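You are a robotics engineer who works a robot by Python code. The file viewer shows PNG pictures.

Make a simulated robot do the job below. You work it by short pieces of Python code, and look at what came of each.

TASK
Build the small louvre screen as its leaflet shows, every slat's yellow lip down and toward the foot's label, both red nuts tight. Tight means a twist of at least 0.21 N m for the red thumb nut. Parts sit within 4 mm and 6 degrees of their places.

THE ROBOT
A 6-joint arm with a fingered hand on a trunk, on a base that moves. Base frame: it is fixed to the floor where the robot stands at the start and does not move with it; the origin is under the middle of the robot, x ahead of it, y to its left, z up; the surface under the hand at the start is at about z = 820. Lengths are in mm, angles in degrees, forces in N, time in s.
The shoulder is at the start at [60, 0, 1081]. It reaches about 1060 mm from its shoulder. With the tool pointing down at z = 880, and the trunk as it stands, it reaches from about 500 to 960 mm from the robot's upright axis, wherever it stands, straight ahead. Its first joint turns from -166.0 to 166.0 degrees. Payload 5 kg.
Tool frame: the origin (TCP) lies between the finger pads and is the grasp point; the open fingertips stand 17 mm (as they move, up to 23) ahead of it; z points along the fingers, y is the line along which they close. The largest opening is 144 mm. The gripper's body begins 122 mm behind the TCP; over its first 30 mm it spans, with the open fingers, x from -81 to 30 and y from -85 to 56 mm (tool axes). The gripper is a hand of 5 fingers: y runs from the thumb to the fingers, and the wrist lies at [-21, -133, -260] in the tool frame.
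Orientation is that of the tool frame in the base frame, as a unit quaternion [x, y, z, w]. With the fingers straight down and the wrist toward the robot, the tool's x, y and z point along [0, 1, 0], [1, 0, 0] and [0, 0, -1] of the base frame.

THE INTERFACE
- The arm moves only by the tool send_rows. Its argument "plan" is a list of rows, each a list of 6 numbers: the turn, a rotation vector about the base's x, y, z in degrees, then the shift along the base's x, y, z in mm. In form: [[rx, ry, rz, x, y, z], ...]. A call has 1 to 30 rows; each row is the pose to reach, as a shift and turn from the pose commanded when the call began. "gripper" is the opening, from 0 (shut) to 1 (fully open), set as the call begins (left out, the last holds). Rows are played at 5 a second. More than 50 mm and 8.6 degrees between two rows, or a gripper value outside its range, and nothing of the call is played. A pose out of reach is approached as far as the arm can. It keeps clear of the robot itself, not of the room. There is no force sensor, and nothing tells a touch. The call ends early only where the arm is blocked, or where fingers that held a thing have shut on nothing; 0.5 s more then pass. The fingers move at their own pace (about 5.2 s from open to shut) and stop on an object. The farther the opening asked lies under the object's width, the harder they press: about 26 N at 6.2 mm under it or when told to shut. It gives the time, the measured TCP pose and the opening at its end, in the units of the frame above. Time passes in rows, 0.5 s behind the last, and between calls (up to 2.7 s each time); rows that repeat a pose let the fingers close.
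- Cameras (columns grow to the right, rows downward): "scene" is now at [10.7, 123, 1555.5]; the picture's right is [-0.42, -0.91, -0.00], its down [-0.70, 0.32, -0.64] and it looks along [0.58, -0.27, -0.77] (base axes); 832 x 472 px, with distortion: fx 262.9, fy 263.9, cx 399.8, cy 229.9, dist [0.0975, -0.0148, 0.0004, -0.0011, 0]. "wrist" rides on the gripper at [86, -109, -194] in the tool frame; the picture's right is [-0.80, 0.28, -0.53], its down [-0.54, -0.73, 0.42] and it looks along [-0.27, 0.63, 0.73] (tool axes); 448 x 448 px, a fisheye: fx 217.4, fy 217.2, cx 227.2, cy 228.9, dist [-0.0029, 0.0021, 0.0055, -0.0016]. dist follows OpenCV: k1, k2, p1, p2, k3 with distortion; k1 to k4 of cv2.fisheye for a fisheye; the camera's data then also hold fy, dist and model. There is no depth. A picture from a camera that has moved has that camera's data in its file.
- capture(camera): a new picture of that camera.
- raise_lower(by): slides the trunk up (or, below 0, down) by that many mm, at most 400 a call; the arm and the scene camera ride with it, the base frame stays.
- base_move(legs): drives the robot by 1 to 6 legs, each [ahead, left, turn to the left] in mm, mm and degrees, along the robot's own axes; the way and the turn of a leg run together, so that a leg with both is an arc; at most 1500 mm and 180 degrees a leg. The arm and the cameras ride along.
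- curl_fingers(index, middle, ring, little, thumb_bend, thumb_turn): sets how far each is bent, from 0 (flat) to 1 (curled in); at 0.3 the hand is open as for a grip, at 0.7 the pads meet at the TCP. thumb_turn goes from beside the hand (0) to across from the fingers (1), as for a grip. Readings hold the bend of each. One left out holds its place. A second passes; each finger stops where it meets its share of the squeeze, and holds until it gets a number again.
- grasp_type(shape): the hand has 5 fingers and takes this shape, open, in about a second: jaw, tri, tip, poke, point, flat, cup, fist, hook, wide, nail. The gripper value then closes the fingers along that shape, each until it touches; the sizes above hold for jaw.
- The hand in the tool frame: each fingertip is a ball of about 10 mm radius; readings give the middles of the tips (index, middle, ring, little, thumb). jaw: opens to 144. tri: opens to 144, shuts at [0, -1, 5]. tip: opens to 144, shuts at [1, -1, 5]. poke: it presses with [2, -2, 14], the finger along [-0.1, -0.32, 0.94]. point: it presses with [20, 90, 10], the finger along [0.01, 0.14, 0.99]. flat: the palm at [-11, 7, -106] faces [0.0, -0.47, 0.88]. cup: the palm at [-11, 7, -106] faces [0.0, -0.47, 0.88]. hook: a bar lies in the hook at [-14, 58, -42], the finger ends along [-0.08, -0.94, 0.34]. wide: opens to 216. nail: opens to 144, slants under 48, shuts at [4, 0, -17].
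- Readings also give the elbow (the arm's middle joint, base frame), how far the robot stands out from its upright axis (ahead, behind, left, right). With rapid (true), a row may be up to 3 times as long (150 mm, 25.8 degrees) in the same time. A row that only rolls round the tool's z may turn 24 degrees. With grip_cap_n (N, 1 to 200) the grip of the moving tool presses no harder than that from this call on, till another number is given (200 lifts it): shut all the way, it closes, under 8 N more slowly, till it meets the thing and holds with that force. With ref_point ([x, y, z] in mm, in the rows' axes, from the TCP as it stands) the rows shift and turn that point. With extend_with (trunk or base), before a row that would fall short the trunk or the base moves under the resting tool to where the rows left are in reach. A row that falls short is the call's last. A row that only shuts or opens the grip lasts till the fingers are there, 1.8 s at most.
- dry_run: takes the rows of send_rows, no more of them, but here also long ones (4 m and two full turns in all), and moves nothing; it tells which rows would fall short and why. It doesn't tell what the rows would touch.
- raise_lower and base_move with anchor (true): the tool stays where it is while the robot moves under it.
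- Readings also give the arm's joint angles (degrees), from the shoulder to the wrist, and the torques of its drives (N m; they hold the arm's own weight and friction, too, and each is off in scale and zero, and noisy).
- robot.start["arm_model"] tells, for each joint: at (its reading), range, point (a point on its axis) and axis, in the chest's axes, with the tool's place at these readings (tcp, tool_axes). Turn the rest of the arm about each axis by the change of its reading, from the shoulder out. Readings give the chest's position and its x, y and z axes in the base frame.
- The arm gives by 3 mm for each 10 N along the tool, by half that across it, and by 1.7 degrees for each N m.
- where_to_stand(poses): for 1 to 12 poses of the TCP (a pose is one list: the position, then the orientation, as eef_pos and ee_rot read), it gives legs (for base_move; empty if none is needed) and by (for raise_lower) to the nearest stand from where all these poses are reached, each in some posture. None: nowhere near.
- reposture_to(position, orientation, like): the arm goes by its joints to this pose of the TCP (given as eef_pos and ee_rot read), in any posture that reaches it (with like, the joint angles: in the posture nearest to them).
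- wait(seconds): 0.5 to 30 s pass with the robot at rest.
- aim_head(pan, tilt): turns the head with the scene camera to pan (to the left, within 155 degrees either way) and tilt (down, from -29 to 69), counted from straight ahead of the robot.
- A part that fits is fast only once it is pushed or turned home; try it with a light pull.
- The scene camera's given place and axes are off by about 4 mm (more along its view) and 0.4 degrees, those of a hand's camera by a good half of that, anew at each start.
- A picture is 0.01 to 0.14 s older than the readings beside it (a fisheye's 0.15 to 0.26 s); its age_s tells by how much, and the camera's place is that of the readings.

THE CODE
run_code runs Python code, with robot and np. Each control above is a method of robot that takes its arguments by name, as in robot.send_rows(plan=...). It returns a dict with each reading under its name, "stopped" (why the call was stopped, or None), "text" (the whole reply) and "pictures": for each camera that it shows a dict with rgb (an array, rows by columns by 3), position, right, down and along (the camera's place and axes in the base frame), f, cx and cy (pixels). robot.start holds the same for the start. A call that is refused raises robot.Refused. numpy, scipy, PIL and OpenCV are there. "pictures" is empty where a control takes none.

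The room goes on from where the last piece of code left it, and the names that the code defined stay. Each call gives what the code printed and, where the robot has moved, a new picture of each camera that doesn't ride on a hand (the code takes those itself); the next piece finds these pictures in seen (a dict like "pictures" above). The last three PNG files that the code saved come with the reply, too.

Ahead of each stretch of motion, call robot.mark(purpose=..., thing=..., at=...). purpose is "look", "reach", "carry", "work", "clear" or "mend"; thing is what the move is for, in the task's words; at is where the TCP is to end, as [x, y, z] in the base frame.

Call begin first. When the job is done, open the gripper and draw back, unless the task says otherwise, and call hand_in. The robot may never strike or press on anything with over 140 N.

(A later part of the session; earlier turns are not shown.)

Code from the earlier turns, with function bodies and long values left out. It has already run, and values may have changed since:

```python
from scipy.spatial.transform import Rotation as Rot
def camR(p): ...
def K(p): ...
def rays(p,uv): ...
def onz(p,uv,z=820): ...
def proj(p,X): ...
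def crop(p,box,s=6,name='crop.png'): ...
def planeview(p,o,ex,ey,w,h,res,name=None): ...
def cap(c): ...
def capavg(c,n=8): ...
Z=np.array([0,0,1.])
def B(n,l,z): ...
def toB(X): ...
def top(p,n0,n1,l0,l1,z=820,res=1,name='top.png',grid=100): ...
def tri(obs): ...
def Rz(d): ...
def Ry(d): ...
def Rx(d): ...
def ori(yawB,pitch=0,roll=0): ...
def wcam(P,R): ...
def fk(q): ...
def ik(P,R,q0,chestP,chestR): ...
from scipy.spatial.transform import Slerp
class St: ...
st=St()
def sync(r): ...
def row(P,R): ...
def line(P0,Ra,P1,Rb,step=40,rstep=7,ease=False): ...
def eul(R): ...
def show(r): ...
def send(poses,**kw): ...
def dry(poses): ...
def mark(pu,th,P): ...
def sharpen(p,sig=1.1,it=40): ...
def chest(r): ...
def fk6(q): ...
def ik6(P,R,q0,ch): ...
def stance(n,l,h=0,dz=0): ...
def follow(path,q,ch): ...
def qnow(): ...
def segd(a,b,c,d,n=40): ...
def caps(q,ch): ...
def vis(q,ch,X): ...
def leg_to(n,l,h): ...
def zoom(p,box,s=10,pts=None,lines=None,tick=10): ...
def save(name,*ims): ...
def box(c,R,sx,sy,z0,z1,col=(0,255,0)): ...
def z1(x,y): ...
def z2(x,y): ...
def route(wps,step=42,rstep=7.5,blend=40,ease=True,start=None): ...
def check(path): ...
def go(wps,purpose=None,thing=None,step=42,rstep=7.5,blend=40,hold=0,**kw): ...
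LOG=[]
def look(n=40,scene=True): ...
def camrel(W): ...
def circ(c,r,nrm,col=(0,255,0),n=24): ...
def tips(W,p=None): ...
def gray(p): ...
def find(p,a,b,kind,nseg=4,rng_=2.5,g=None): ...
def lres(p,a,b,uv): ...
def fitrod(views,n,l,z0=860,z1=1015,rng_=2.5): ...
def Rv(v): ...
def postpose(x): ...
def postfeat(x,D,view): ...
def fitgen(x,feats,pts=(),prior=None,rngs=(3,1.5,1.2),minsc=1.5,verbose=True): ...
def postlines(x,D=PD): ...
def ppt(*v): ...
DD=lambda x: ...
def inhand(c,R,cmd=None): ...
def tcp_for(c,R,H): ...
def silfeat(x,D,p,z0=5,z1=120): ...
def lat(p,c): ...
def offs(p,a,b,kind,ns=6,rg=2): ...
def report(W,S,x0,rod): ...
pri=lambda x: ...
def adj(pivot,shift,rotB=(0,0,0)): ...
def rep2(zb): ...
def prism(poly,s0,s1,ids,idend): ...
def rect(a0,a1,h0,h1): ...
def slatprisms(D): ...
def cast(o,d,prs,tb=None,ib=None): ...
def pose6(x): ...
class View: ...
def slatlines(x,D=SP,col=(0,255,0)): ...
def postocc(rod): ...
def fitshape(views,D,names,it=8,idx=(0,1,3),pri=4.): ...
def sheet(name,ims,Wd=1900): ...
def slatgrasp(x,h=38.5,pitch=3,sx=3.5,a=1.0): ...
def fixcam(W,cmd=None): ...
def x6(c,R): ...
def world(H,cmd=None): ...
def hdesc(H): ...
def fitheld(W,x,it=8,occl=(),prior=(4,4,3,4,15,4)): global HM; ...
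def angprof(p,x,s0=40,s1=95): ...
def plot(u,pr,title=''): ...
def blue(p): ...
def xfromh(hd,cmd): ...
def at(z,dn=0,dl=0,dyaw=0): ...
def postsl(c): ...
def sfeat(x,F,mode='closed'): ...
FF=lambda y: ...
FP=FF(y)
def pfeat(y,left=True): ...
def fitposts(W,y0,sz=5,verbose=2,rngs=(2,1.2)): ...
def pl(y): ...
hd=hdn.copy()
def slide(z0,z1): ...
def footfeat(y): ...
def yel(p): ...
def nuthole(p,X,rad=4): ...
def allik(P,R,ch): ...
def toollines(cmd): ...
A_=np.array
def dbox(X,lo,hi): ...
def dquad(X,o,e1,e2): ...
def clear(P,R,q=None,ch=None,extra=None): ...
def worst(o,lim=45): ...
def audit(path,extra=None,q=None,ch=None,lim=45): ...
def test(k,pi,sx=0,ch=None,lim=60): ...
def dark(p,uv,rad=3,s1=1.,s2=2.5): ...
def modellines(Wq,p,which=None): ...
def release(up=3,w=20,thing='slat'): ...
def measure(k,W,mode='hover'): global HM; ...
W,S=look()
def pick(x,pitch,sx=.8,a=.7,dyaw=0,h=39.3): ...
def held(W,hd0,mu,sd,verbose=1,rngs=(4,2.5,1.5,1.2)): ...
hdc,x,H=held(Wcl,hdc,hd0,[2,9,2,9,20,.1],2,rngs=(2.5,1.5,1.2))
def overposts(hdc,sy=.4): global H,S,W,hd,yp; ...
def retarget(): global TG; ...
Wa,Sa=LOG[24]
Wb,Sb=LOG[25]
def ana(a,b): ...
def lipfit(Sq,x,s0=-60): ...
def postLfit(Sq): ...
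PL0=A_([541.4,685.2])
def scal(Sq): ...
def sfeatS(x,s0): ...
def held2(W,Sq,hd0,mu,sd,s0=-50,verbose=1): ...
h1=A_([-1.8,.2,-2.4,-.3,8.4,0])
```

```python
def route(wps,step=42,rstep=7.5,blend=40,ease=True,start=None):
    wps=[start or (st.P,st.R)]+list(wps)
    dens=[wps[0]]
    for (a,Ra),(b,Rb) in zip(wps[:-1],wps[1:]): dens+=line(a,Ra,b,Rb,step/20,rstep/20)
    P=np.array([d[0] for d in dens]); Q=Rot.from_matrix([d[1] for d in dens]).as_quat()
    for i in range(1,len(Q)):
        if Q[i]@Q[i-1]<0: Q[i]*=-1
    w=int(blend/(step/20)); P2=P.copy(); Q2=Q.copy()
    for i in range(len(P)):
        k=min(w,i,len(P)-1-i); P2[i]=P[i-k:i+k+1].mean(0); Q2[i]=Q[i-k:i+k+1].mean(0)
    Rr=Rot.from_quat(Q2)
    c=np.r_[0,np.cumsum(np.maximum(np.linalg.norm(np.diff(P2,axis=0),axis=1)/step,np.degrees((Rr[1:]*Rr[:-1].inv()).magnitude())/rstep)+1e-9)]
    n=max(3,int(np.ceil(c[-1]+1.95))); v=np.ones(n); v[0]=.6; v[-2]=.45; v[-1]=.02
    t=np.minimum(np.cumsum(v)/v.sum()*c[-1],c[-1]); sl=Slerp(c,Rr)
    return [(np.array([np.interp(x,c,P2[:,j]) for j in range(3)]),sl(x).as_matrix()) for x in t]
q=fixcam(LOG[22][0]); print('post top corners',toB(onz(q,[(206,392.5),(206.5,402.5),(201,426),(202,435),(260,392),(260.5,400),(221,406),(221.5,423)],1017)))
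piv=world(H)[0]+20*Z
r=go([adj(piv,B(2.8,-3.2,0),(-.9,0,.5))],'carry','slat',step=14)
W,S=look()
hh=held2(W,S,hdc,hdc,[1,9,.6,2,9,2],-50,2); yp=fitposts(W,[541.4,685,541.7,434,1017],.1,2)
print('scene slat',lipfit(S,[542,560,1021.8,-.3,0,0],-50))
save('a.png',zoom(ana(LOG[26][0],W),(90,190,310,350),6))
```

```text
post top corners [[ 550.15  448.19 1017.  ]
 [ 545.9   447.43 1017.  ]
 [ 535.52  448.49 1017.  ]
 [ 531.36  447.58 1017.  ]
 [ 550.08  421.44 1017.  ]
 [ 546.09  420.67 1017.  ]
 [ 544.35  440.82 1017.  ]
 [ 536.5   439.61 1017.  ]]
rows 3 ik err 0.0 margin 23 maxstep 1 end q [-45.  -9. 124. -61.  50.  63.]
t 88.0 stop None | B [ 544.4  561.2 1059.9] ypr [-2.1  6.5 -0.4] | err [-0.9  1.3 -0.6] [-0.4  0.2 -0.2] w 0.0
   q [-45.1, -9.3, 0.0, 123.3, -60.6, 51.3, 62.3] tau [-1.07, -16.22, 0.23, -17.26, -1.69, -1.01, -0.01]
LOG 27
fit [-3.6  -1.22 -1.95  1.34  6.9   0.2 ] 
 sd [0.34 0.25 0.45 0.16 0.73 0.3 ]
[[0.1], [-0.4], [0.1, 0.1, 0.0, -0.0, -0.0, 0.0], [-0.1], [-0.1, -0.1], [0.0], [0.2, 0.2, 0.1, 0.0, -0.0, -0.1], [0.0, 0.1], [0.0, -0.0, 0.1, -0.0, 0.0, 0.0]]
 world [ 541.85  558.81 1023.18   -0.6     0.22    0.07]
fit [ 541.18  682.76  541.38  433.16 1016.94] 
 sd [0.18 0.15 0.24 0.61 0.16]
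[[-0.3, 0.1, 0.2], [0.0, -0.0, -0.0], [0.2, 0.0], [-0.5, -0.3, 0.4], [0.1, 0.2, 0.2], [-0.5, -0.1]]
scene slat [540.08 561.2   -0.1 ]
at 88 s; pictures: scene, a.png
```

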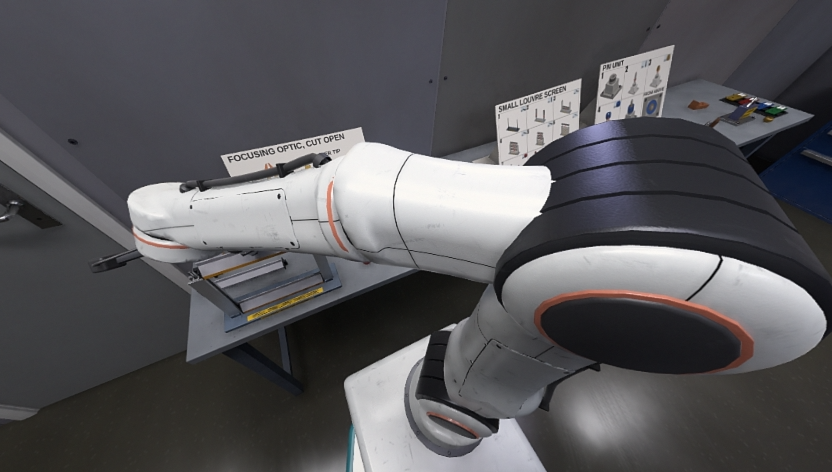

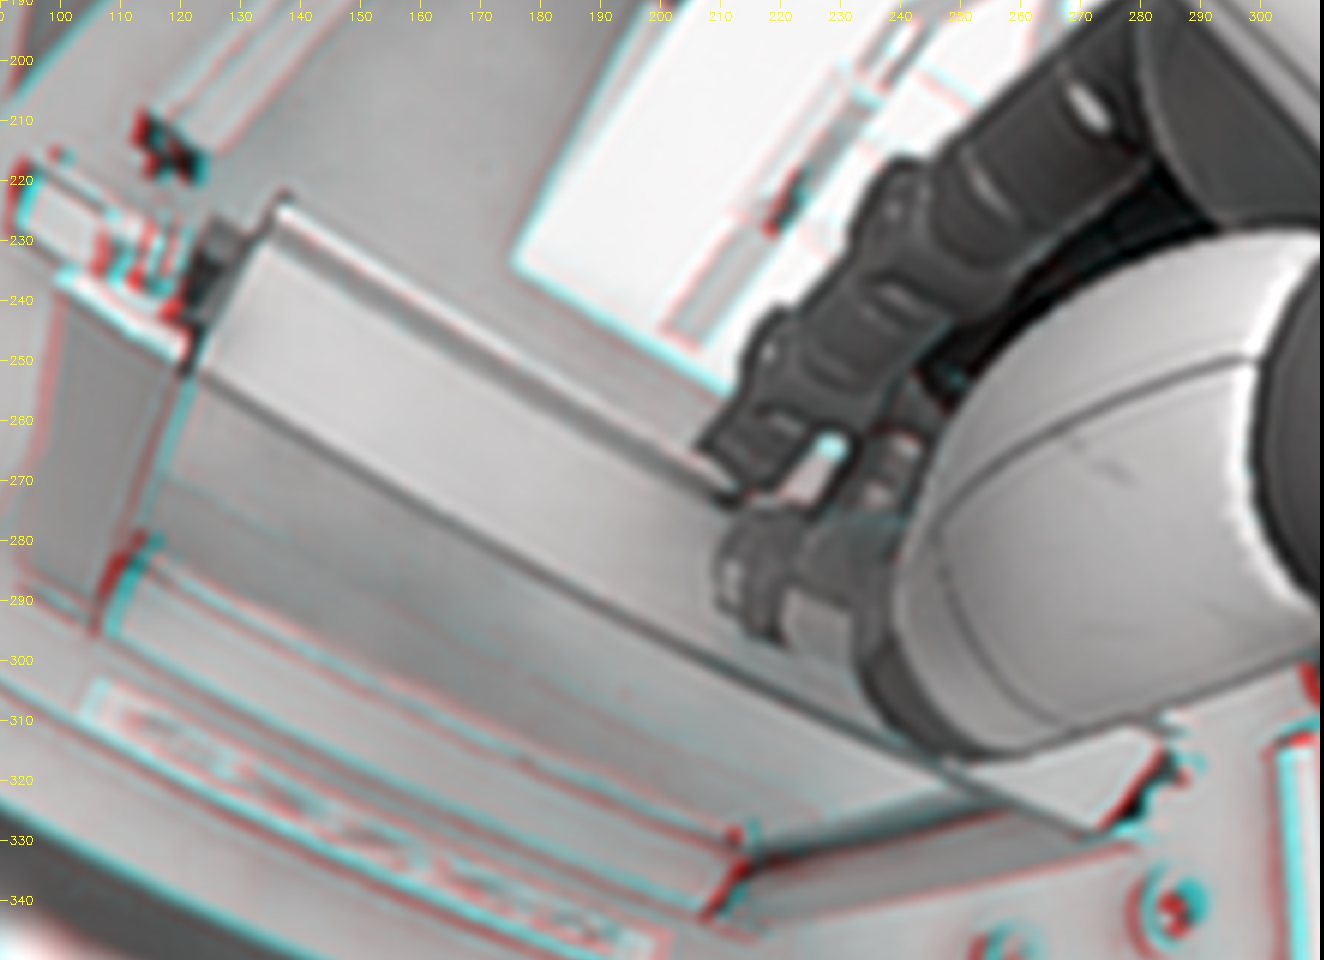

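```python
def enter(dn=0,dl=0,depth=15):
    global W,S
    Wp=W; P=st.P+B(dn,dl,0); mark('carry','slat',P-depth*Z)
    send([(P-depth*t*Z,st.R) for t in (.12,.35,.62,.9,1)])
    W,S=look()
    a=fitgen(hd,[(blue(fixcam(Wp)),lambda h:sfeat(xfromh(h,Wp['cmd'])[0],FP))],prior=lambda h:.1*(h-hd)/A_([.3,9,9,.05,3,9]),verbose=0,minsc=2,rngs=(2,1.2))
    b=fitgen(hd,[(blue(fixcam(W)),lambda h:sfeat(xfromh(h,W['cmd'])[0],FP))],prior=lambda h:.1*(h-hd)/A_([.3,9,9,.05,3,9]),verbose=0,minsc=2,rngs=(4,2,1.2))
    print('change in hand',b-a)
    save('a.png',zoom(ana(Wp,W),(100,200,300,340),4),zoom(W,(95,205,155,270),8),zoom(W,(245,295,305,360),8))
    return b-a
hd,x,H=hh
d=enter(-.2,-.7)
```

```text
t 89.3 stop None | B [ 543.9  559.1 1045.4] ypr [-1.7  6.7 -0.5] | err [-1.2 -0.1 -0.1] [-0.5 -0.   0.2] w 0.0
   q [-45.3, -8.7, 0.0, 125.0, -62.4, 49.5, 65.6] tau [-1.1, -14.8, 0.16, -15.81, -1.32, -0.69, 0.2]
LOG 28
change in hand [-1.02 -0.22  1.89 -0.03  1.93 -3.85]
at 89 s; pictures: scene, a.png
```

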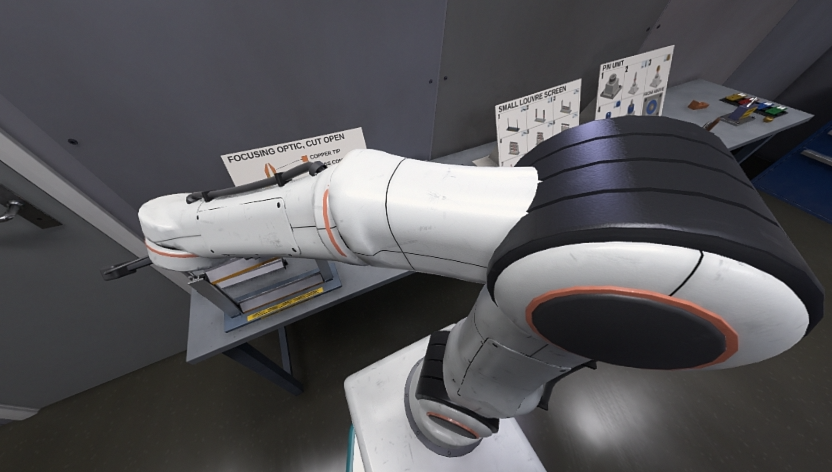

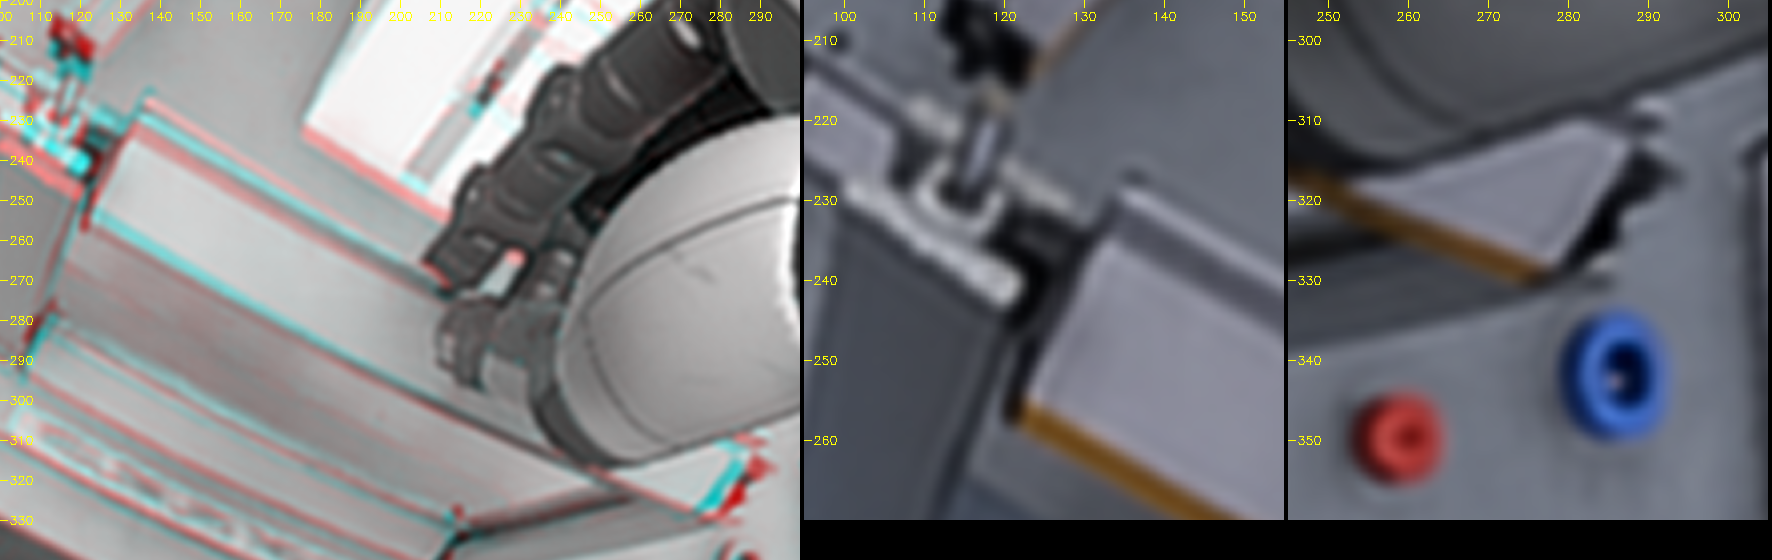

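```python
def ends(x):
    c,R=pose6(x); return toB(c+R@[0,110,0]),toB(c+R@[0,-110,0])
for i in (19,20,27,28):
    Wq,Sq=LOG[i]; h0=(h1 if i<21 else hd)+(A_([-1,0,1.5,0,1.5,-3.8]) if i==28 else 0)
    print('--',i); h_,x_,H_=held2(Wq,Sq,h0,h0,[1,9,1,2,9,3],-10,0); print(' ends',*ends(x_))
    ff=lambda y:[(B(y[0]-9,y[1]+2,1017),B(y[0]-9,y[1]-9,1017),'up',1),(B(y[0],y[1]+14,970),B(y[0],y[1]+14,880),'dip',3),(B(y[0]-9,y[1]-14,1005),B(y[0]-9,y[1]-14,900),'edge',3)]
    print(' posts',fitposts(Wq,[541.4,684,541.7,433.5,1017],.1,0), 'free z',fitposts(Wq,[541.4,684,541.7,433.5,1017],5,0))
ls=slatlines(x_)+pl(yp)
save('a.png',zoom(fixcam(W),(255,300,305,345),14),zoom(fixcam(W),(255,300,305,345),14,lines=ls)); save('b.png',zoom(LOG[19][0],(255,300,305,345),12),zoom(LOG[20][0],(255,300,305,345),12),zoom(LOG[27][0],(255,300,305,345),12))
```

```text
-- 19
 world [ 542.92  559.39 1020.56   -0.34   -0.15   -0.38]
 ends [ 543.58  669.39 1019.83] [ 542.26  449.4  1021.29]
 posts [ 541.43  685.11  541.7   435.21 1016.95] free z [ 542.6   685.59  542.79  433.54 1014.9 ]
-- 20
 world [ 542.41  559.33 1007.66   -0.44   -0.11   -0.6 ]
 ends [ 543.24  669.33 1006.52] [ 541.57  449.34 1008.81]
 posts [ 542.43  685.51  540.15  437.04 1016.96] free z [ 544.33  686.32  541.7   434.53 1013.89]
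-- 27
 world [ 541.87  558.81 1023.17   -0.6     0.1     0.09]
 ends [ 543.02  668.81 1023.35] [ 540.72  448.82 1022.99]
 posts [ 541.18  682.76  541.38  433.14 1016.94] free z [ 542.57  683.29  542.58  431.1  1014.19]
-- 28
 world [ 539.96  555.64 1007.21   -1.99    4.06   -5.86]
 ends [542.96 665.03 996.01] [ 536.96  446.25 1018.4 ]
 posts [ 541.2   684.08  541.87  432.1  1017.  ] free z [ 541.4   684.18  541.82  432.19 1016.62]
at 89 s; pictures: a.png, b.png
```

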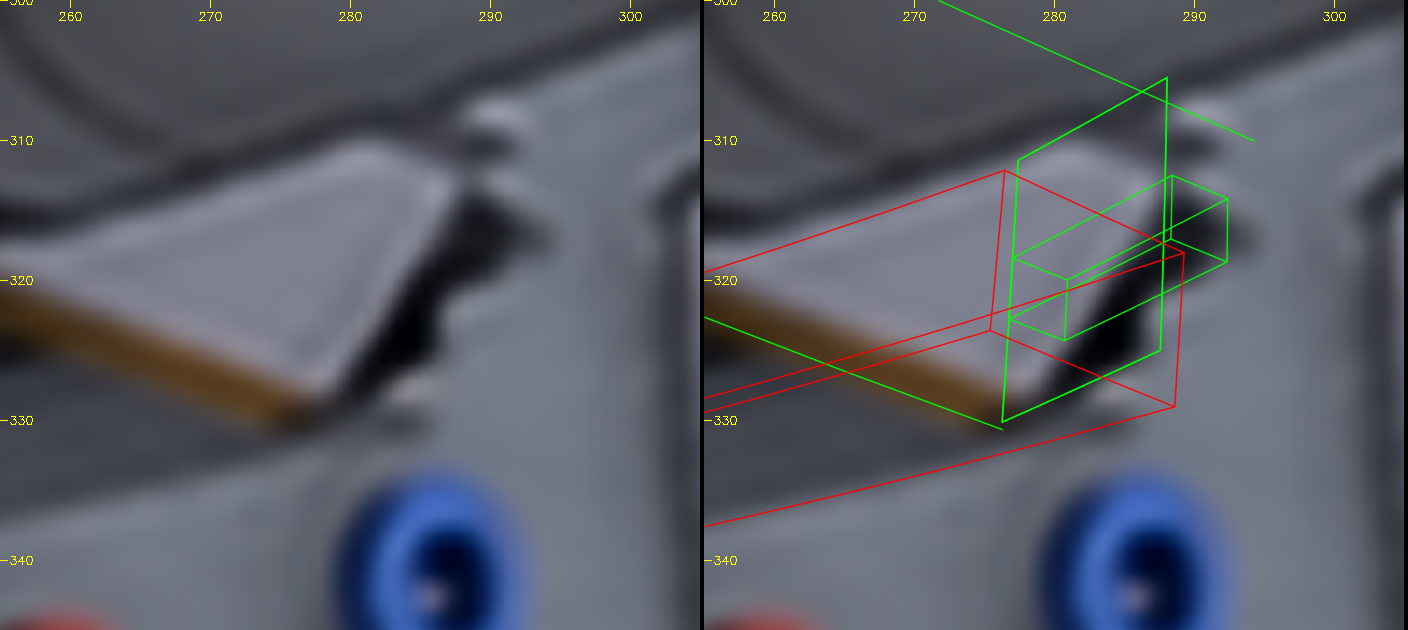

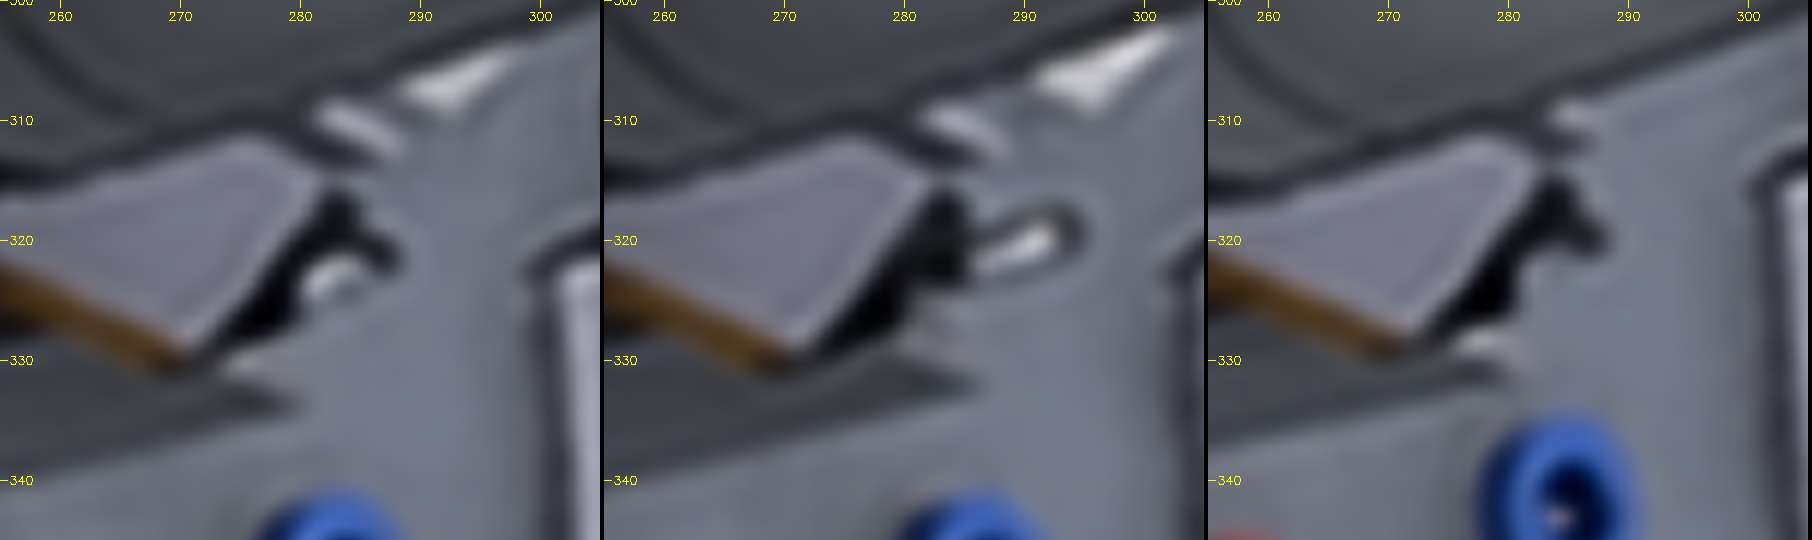

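```python
hd,H=h_,H_
TG=A_([542.0,558.6,1017,-.15,0,-.4])
r=go([at(1022)],'mend','slat',step=8,rstep=2.5)
def verify(hd,sd=(1,9,1,3,9,3)):
    global W,S,yp
    W,S=look(); h_,x_,H_=held2(W,S,hd,hd,sd,-10,1); yp=fitposts(W,[541.4,684,541.7,433.5,1017],.1,0)
    l,r_=ends(x_); print(' ends',l,r_,'\n posts',yp,'\n OFF left n %.1f right n %.1f  l %.1f'%(l[0]-yp[0],r_[0]-yp[2],x_[1]-(yp[1]+yp[3])/2))
    save('a.png',zoom(fixcam(W),(80,200,310,370),4,lines=slatlines(x_)+pl(yp)),zoom(S,(160,210,350,340),4))
    return h_,x_,H_
hd,x,H=verify(hd)
```

```text
rows 5 ik err 0.0 margin 17 maxstep 2 end q [-43. -14. 130. -64.  41.  73.]
t 90.6 stop None | B [ 542.6  559.8 1061.9] ypr [-1.3 10.6  5.7] | err [-1.7  1.1  1.1] [ 0.1  0.1 -0.2] w 0.0
   q [-43.9, -14.0, 0.0, 129.9, -63.9, 41.9, 72.6] tau [-0.87, -14.64, 0.5, -17.08, -1.62, -1.03, 0.04]
LOG 29
fit [-3.52 -1.07 -2.98  2.98  7.63  0.69] 
 sd [0.58 0.42 1.25 0.61 0.89 1.22]
 world [ 543.34  561.42 1022.33    2.56   -3.36    5.61]
 ends [ 537.82  670.76 1033.07] [ 548.86  452.08 1011.6 ] 
 posts [ 542.39  684.19  541.06  437.62 1016.95] 
 OFF left n -4.6 right n 7.8  l 0.5
at 91 s; pictures: scene, a.png
```

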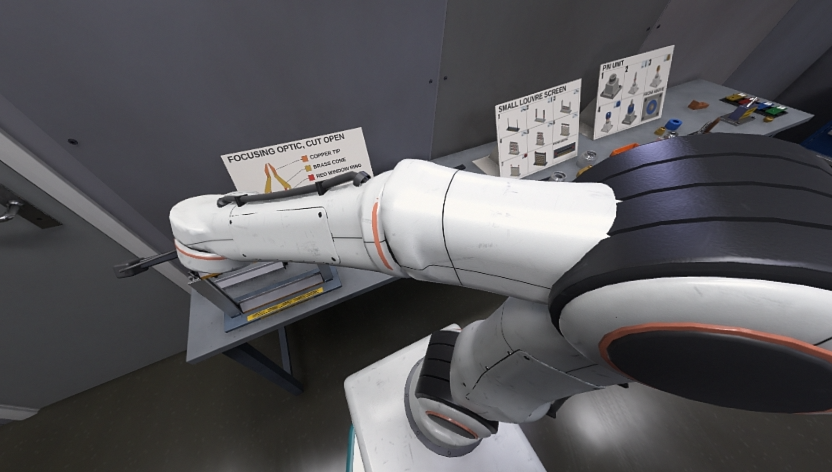

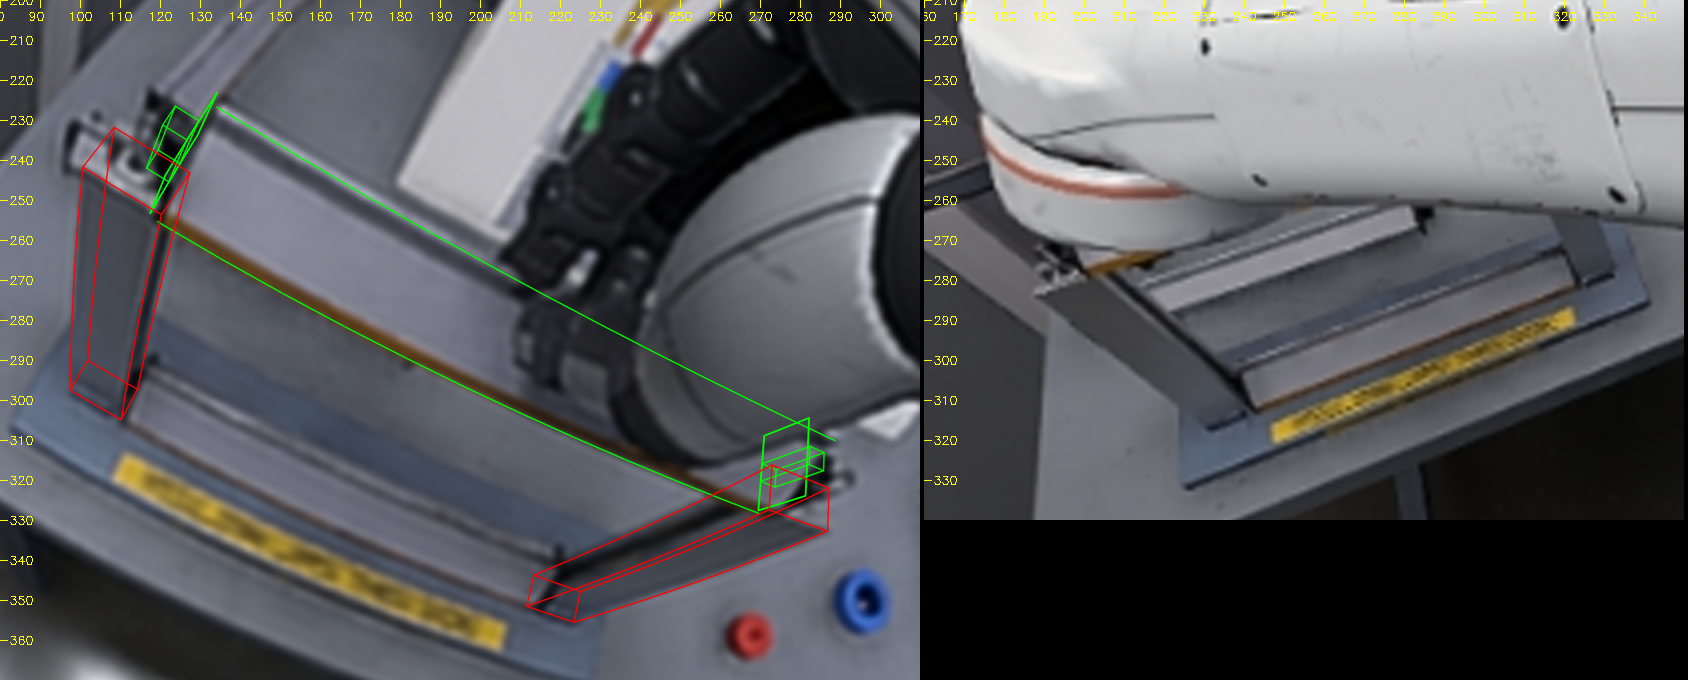

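```python
hd=hdc.copy(); hd[4]=6; hd[0]=-3.4; x,H=xfromh(hd,(st.P,st.R))
TG=A_([542.6,559.0,1017,-.2,0,0])
r=go([at(1023)],'mend','slat',step=8,rstep=2.5)
hd2,x,H2=verify(hd); print('scene slat',lipfit(S,[542,560,1023,-.3,0,0],-50))
```

```text
rows 5 ik err 0.0 margin 18 maxstep 4 end q [-44.  -9. 123. -59.  51.  62.]
t 91.8 stop None | B [ 545.4  559.7 1060.3] ypr [-2.4  6.2  0.2] | err [-0.3 -0.  -0.7] [-0.1 -0.2  0.1] w 0.0
   q [-44.9, -9.4, 0.0, 123.2, -60.0, 51.3, 62.3] tau [-1.12, -15.87, 0.44, -17.38, -1.72, -1.03, -0.04]
LOG 30
fit [-3.58 -0.04 -2.21  1.75  8.49 -1.78] 
 sd [0.38 0.28 0.5  0.19 0.87 0.33]
 world [ 540.88  558.85 1023.45   -0.74    2.49   -1.68]
 ends [ 542.17  668.8  1020.22] [ 539.59  448.91 1026.67] 
 posts [ 541.29  683.75  541.19  432.11 1016.97] 
 OFF left n 0.9 right n -1.6  l 0.9
scene slat [539.03 560.33   1.3 ]
at 92 s; pictures: scene, a.png
```

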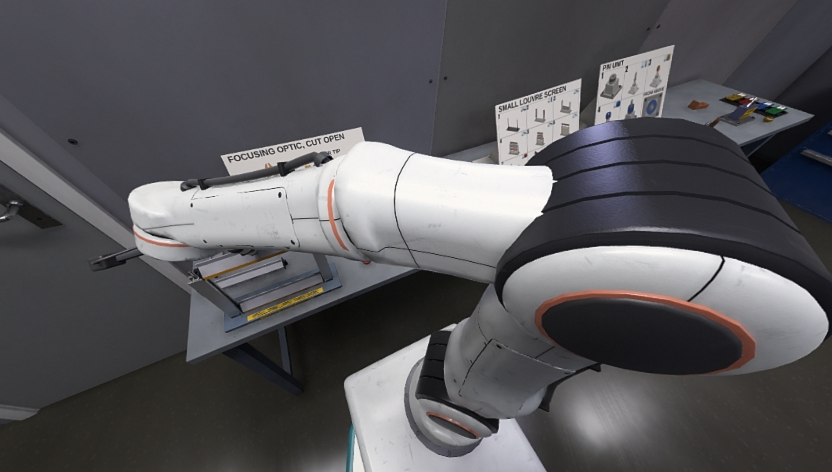

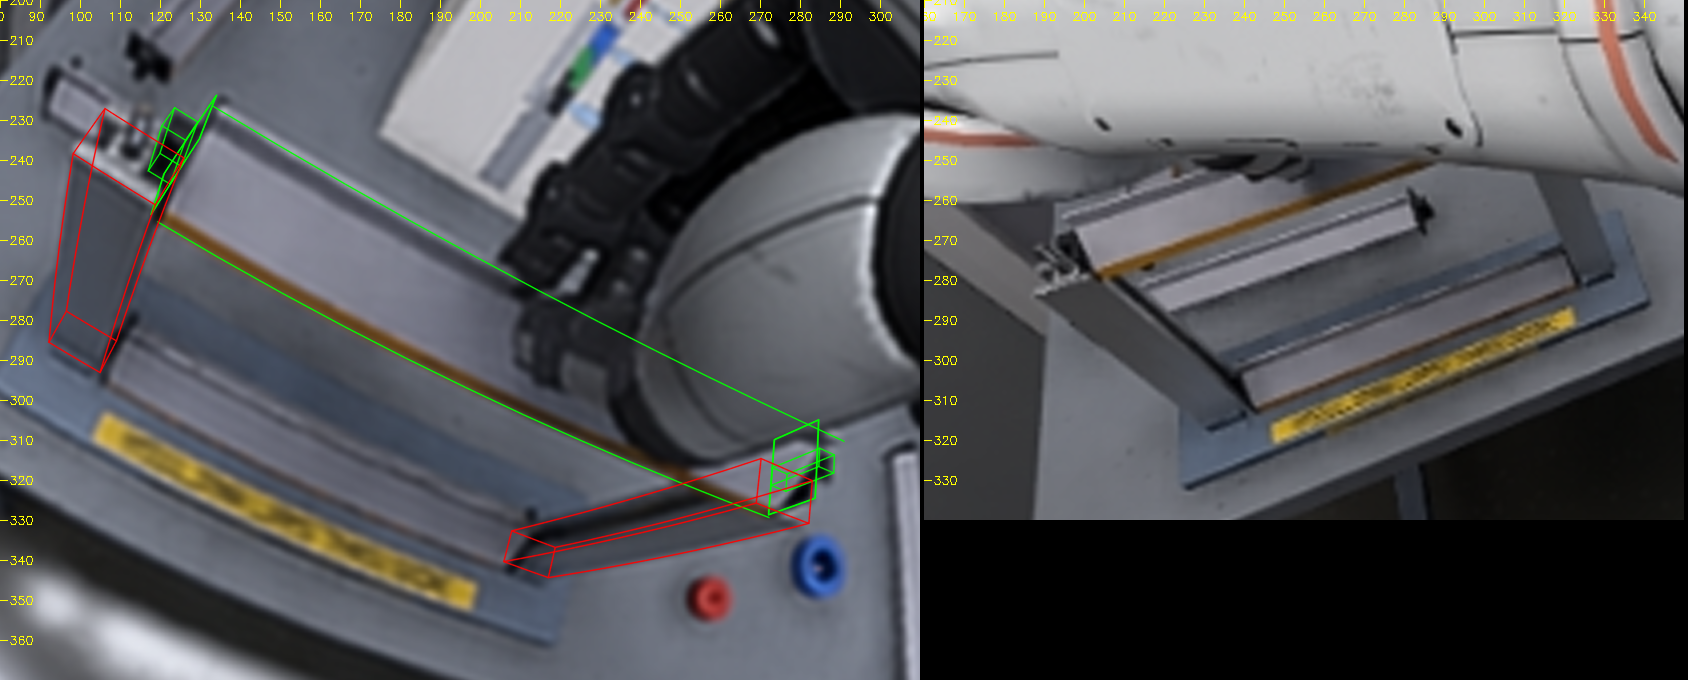

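```python
def held3(Wq,Sq,h0,sd=(1,9,1,3,9,3),s0=-10,useS=True):
    yp=fitposts(Wq,[541.4,684.3,541.7,433,1017],.1,0); d=B(*(PL0-yp[:2]),0)
    W2_=dict(Wq); W2_['cmd']=(Wq['cmd'][0]+d,Wq['cmd'][1]); yp=yp+np.r_[toB(d)[:2],toB(d)[:2],0]
    h0=A_(h0,float); g=lambda h:xfromh(h,W2_['cmd'])[0]
    fs=[(blue(fixcam(W2_)),lambda h:sfeat(g(h),FP))]+([(blue(scal(Sq)),lambda h:sfeatS(g(h),s0))] if useS else [])
    h=fitgen(h0,fs,prior=lambda h:.1*(h-h0)/A_(sd),verbose=0,minsc=2,rngs=(3,2,1.2))
    x,H=xfromh(h,W2_['cmd']); l,r_=ends(x)
    print(' in hand',h,'| hand off',toB(d)[:2],'\n   world',x,'| OFF left n %.1f l %.1f z %.1f; right n %.1f l %.1f z %.1f'%(l[0]-yp[0],l[1]-yp[1]+16,l[2],r_[0]-yp[2],r_[1]-yp[3]-16,r_[2]),'postR',yp[2:4])
    return h,x,H,yp,d
for i in (19,20,26,27,28,30):
    h0=(h1 if i<21 else hd)+(A_([-1,0,1.5,0,3,-5]) if i==28 else 0)
    print(i); o=held3(*LOG[i],h0,s0=-10 if i<21 else -50); held3(*LOG[i],h0,useS=False)
```

```text
19
 in hand [-1.55  0.32 -3.07 -0.88  8.61 -0.61] | hand off [-0.03  0.09] 
   world [ 542.88  559.46 1020.39   -0.38    0.08   -0.45] | OFF left n 2.2 l 0.3 z 1019.5; right n 0.5 l -1.8 z 1021.3 postR [541.66 435.3 ]
 in hand [-0.91  0.62 -4.16 -1.26  9.39 -1.23] | hand off [-0.03  0.09] 
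   world [ 543.18  559.42 1019.41   -0.75    0.86   -1.02] | OFF left n 3.2 l 0.2 z 1017.5; right n 0.1 l -1.9 z 1021.4 postR [541.66 435.3 ]
20
 in hand [-2.18  0.   -1.95 -0.65  7.85 -0.23] | hand off [-1.03 -0.31] 
   world [ 541.15  558.94 1008.39   -0.14   -0.68   -0.11] | OFF left n 0.0 l -0.3 z 1008.2; right n 1.7 l -3.8 z 1008.6 postR [539.13 436.7 ]
 in hand [-0.76  0.75 -4.36 -1.47  9.73 -1.65] | hand off [-1.03 -0.31] 
   world [ 541.75  558.92 1006.24   -0.95    1.2    -1.4 ] | OFF left n 2.1 l -0.3 z 1003.6; right n 0.9 l -3.7 z 1008.9 postR [539.13 436.7 ]
26
 in hand [-3.37 -1.14 -2.22  0.76  7.12 -1.09] | hand off [-0.04  1.59] 
   world [ 539.11  563.23 1022.95   -1.66    0.46   -0.26] | OFF left n 0.9 l 4.0 z 1022.5; right n -6.8 l 4.3 z 1023.4 postR [542.7 433. ]
 in hand [-2.14 -0.49 -4.39  0.04  8.67 -2.38] | hand off [-0.04  1.59] 
   world [ 539.64  563.15 1020.98   -2.35    2.02   -1.46] | OFF left n 2.6 l 3.8 z 1018.2; right n -7.5 l 4.3 z 1023.8 postR [542.7 433. ]
27
 in hand [-2.36 -0.8  -4.16  0.71  8.34 -0.97] | hand off [0.22 2.44] 
   world [ 542.68  560.98 1021.15   -1.21    1.66   -1.03] | OFF left n 3.5 l 1.7 z 1019.2; right n -1.2 l -0.5 z 1023.1 postR [541.61 435.57]
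 in hand [-2.16 -0.6  -4.57  0.58  8.71 -1.19] | hand off [0.22 2.44] 
   world [ 542.7   561.05 1020.77   -1.35    2.03   -1.24] | OFF left n 3.8 l 1.8 z 1018.4; right n -1.4 l -0.5 z 1023.1 postR [541.61 435.57]
28
 in hand [-2.16  0.25 -4.68 -0.7  12.22 -6.76] | hand off [0.2  1.12] 
   world [ 540.25  556.71 1006.03   -2.61    5.54   -6.65] | OFF left n 2.6 l -3.3 z 993.3; right n -5.6 l -1.7 z 1018.7 postR [542.07 433.21]
 in hand [-2.63 -0.15 -3.86 -0.27 11.5  -6.1 ] | hand off [0.2  1.12] 
   world [ 540.13  556.65 1006.72   -2.19    4.82   -6.05] | OFF left n 1.9 l -3.2 z 995.2; right n -5.1 l -1.9 z 1018.3 postR [542.07 433.21]
30
 in hand [-2.87  0.18 -3.42  1.38  9.47 -2.45] | hand off [0.11 1.45] 
   world [ 541.23  560.13 1022.36   -1.11    3.47   -2.31] | OFF left n 1.7 l 0.8 z 1017.9; right n -1.9 l 0.7 z 1026.8 postR [541.31 433.55]
 in hand [-2.28  0.52 -4.55  0.97 10.26 -3.1 ] | hand off [0.11 1.45] 
   world [ 541.44  560.1  1021.35   -1.51    4.26   -2.92] | OFF left n 2.5 l 0.7 z 1015.8; right n -2.3 l 0.7 z 1026.9 postR [541.31 433.55]
at 92 s; pictures: none, as the robot has not moved
```

```python
hd,x,H,yp,d=o
r=go([adj(world(H)[0],B(1.25,-.6,0),(1.7,-2.5,.8))],'mend','slat',step=8,rstep=2.5)
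W,S=look(); hd,x,H,yp,d=held3(W,S,hd,s0=-20); held3(W,S,hd,useS=False)
save('a.png',zoom(ana(LOG[30][0],W),(90,190,310,350),4),zoom(S,(160,210,350,340),4))
```

```text
rows 4 ik err 0.0 margin 21 maxstep 2 end q [-44. -11. 126. -62.  47.  67.]
t 93.0 stop None | B [ 544.3  556.9 1062.3] ypr [-2.   8.4  2.1] | err [-1.  -1.1  1.2] [ 0.  -0.  -0.1] w 0.0
   q [-44.8, -11.4, 0.0, 126.2, -62.4, 47.9, 67.1] tau [-0.16, -15.82, 0.09, -17.03, -1.55, -1.05, -0.04]
LOG 31
 in hand [-2.68  0.12 -3.81  1.27  9.62 -2.63] | hand off [-0.09  1.62] 
   world [ 542.42  559.54 1022.01   -0.35    1.14   -0.74] | OFF left n 1.7 l 0.3 z 1020.6; right n 0.1 l -1.4 z 1023.4 postR [541.7  434.96]
 in hand [-1.89  0.68 -5.25  0.71 10.77 -3.56] | hand off [-0.09  1.62] 
   world [ 542.71  559.63 1020.75   -0.86    2.31   -1.59] | OFF left n 2.8 l 0.4 z 1017.7; right n -0.5 l -1.3 z 1023.8 postR [541.7  434.96]
at 93 s; pictures: scene, a.png
```

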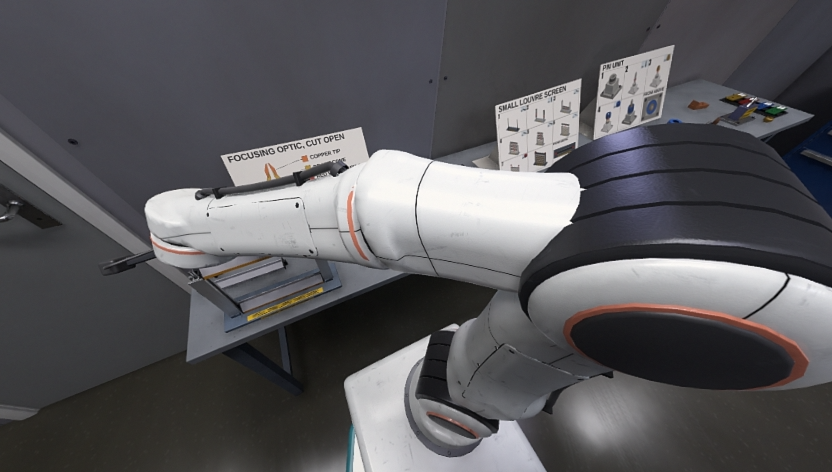

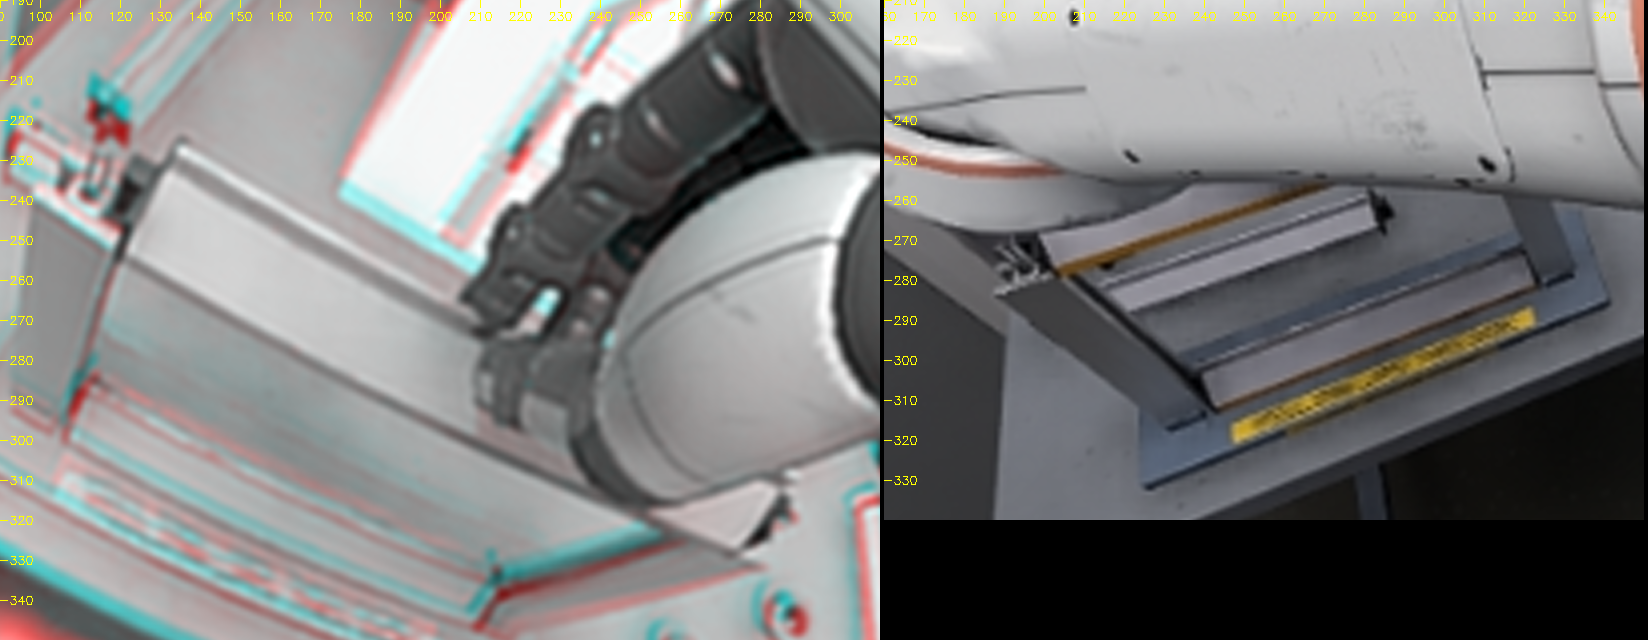

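```python
def enter(dn=0,dl=0,depth=14,rot=(0,0,0)):
    global W,S
    Wp=W; P,R=adj(world(H)[0],B(dn,dl,0),rot); mark('carry','slat',P-depth*Z)
    send([(P-depth*t*Z,R) for t in (.12,.38,.68,.97,1)])
    W,S=look()
    a=fitgen(hd,[(blue(fixcam(Wp)),lambda h:sfeat(xfromh(h,Wp['cmd'])[0],FP))],prior=lambda h:.1*(h-hd)/A_([.3,9,9,.05,3,9]),verbose=0,minsc=2,rngs=(2,1.2))
    b=fitgen(hd,[(blue(fixcam(W)),lambda h:sfeat(xfromh(h,W['cmd'])[0],FP))],prior=lambda h:.1*(h-hd)/A_([.3,9,9,.05,3,9]),verbose=0,minsc=2,rngs=(4,2,1.2))
    print('change in hand',b-a)
    save('a.png',zoom(ana(Wp,W),(100,200,300,340),4),zoom(W,(95,205,155,270),8),zoom(W,(245,295,305,360),8))
    return b-a
d=enter(0,.1,14,(0,0,.25))
```

```text
t 94.3 stop None | B [ 544.2  560.1 1048.3] ypr [-1.6  8.6  1.6] | err [-1.1  1.9  1.2] [-0.5 -0.2  0. ] w 0.0
   q [-44.9, -10.6, 0.0, 127.4, -63.8, 46.2, 69.4] tau [-0.66, -14.6, 0.04, -15.65, -1.42, -0.55, 0.08]
LOG 32
change in hand [-0.34 -1.68 -0.2  -0.02  0.25 -2.19]
at 94 s; pictures: scene, a.png
```

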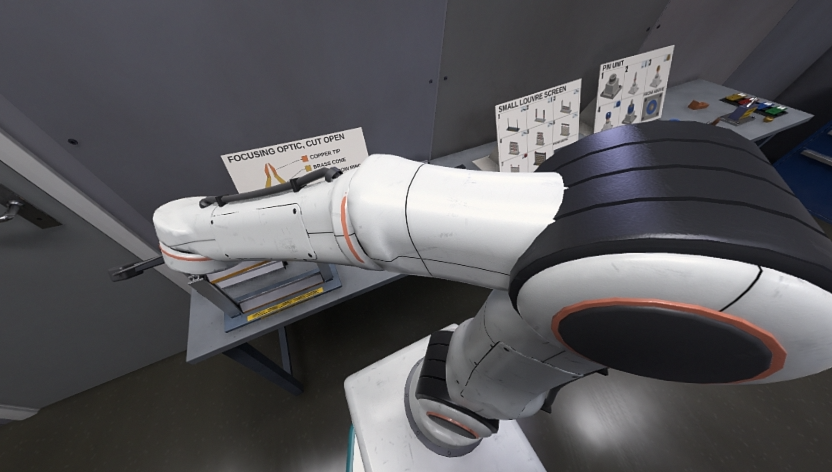

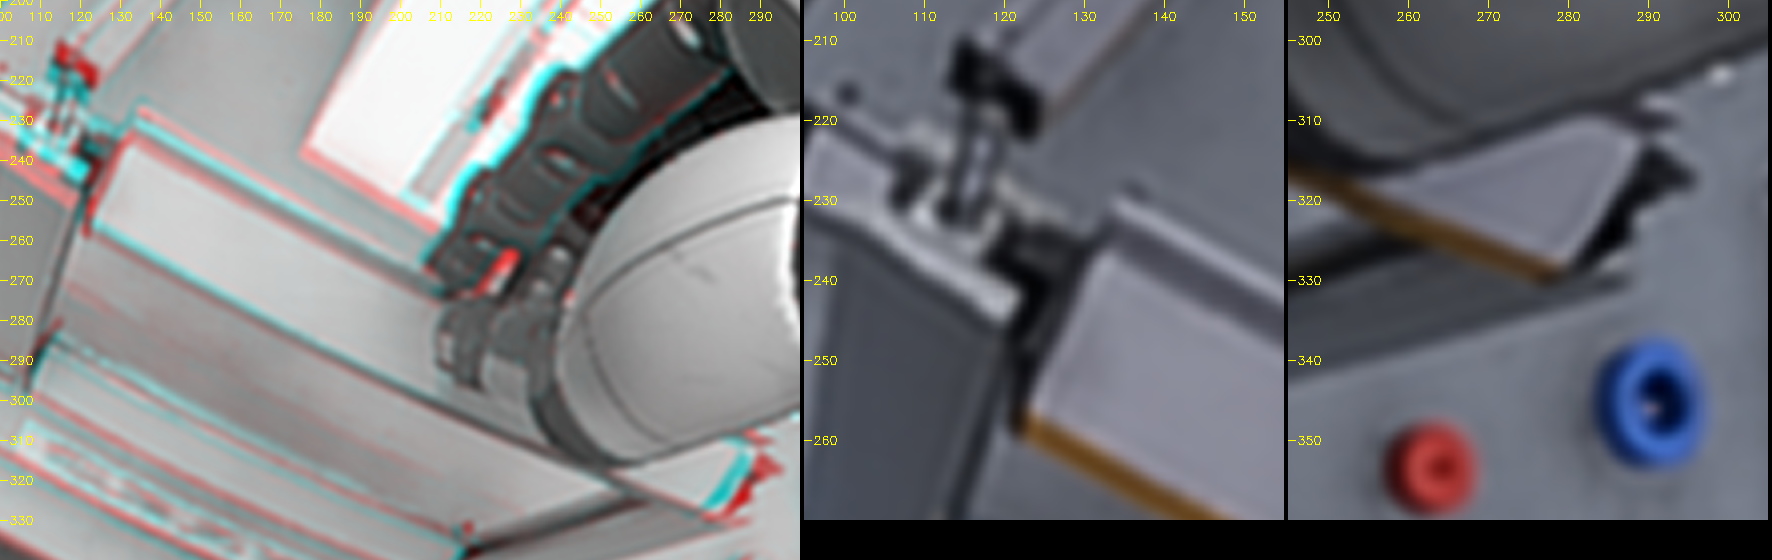

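```python
W=look(120,False)[0]; LOG[-1]=(W,S)
o=held3(W,S,hd+[0,-1,0,0,.5,-3],s0=-20); held3(W,S,o[0],useS=False)
def enh(p,lo=20,hi=150):
    q=dict(p); q['rgb']=np.clip((p['rgb'].astype(float)-lo)/(hi-lo)*255,0,255).astype(np.uint8); return q
W2_=dict(W); W2_['cmd']=(W['cmd'][0]+o[4],W['cmd'][1]); p=enh(fixcam(W2_))
ls=slatlines(o[1])+pl(o[3])
save('a.png',zoom(p,(245,300,305,345),15),zoom(p,(245,300,305,345),15,lines=ls))
def postRfit(Sq,z1=930):
    ff=lambda y:[(B(y[0]-9,y[1]+14+y[2]*0,850),B(y[0]-9,y[1]+14+y[2]*(z1-850)/167,z1),'edge',4),(B(y[0]+9,y[1]-14,850),B(y[0]+9,y[1]-14+y[2]*(z1-850)/167,z1),'edge',4)]+([(B(y[0]-9,y[1]+y[2]+10,1017),B(y[0]-9,y[1]+y[2]-10,1017),'up',2)] if z1>990 else [])
    return fitgen([541.5,434.5,0],[(Sq,ff)],rngs=(1.5,1.2),verbose=0,prior=lambda y:A_([(y[0]-541.5)*.01]))
for i in (14,15,22): print(i,'right post by scene (n,l,lean)',postRfit(scal(LOG[i][1]),1000))
print('now',postRfit(scal(S),915))
save('b.png',zoom(enh(LOG[22][1]),(295,228,345,290),13),zoom(enh(LOG[22][0]),(190,380,290,448),10))
```

```text
LOG 33
 in hand [-3.16 -0.38 -3.23 -0.17 10.56 -7.27] | hand off [-0.7   1.34] 
   world [ 540.55  556.18 1008.64   -1.48    2.14   -5.18] | OFF left n 1.6 l -3.5 z 998.7; right n -1.1 l -6.4 z 1018.6 postR [539.23 437.08]
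 in hand [-1.84  0.76 -5.78 -1.53 12.5  -9.21] | hand off [-0.7   1.34] 
   world [ 540.95  556.41 1006.54   -2.74    4.12   -6.91] | OFF left n 3.8 l -3.7 z 993.3; right n -2.5 l -5.8 z 1019.7 postR [539.23 437.08]
14 right post by scene (n,l,lean) [542.16 434.07   0.14]
15 right post by scene (n,l,lean) [542.08 434.1    0.22]
22 right post by scene (n,l,lean) [541.66 432.8    1.54]
now [542.37 434.71  -1.81]
at 94 s; pictures: a.png, b.png
```

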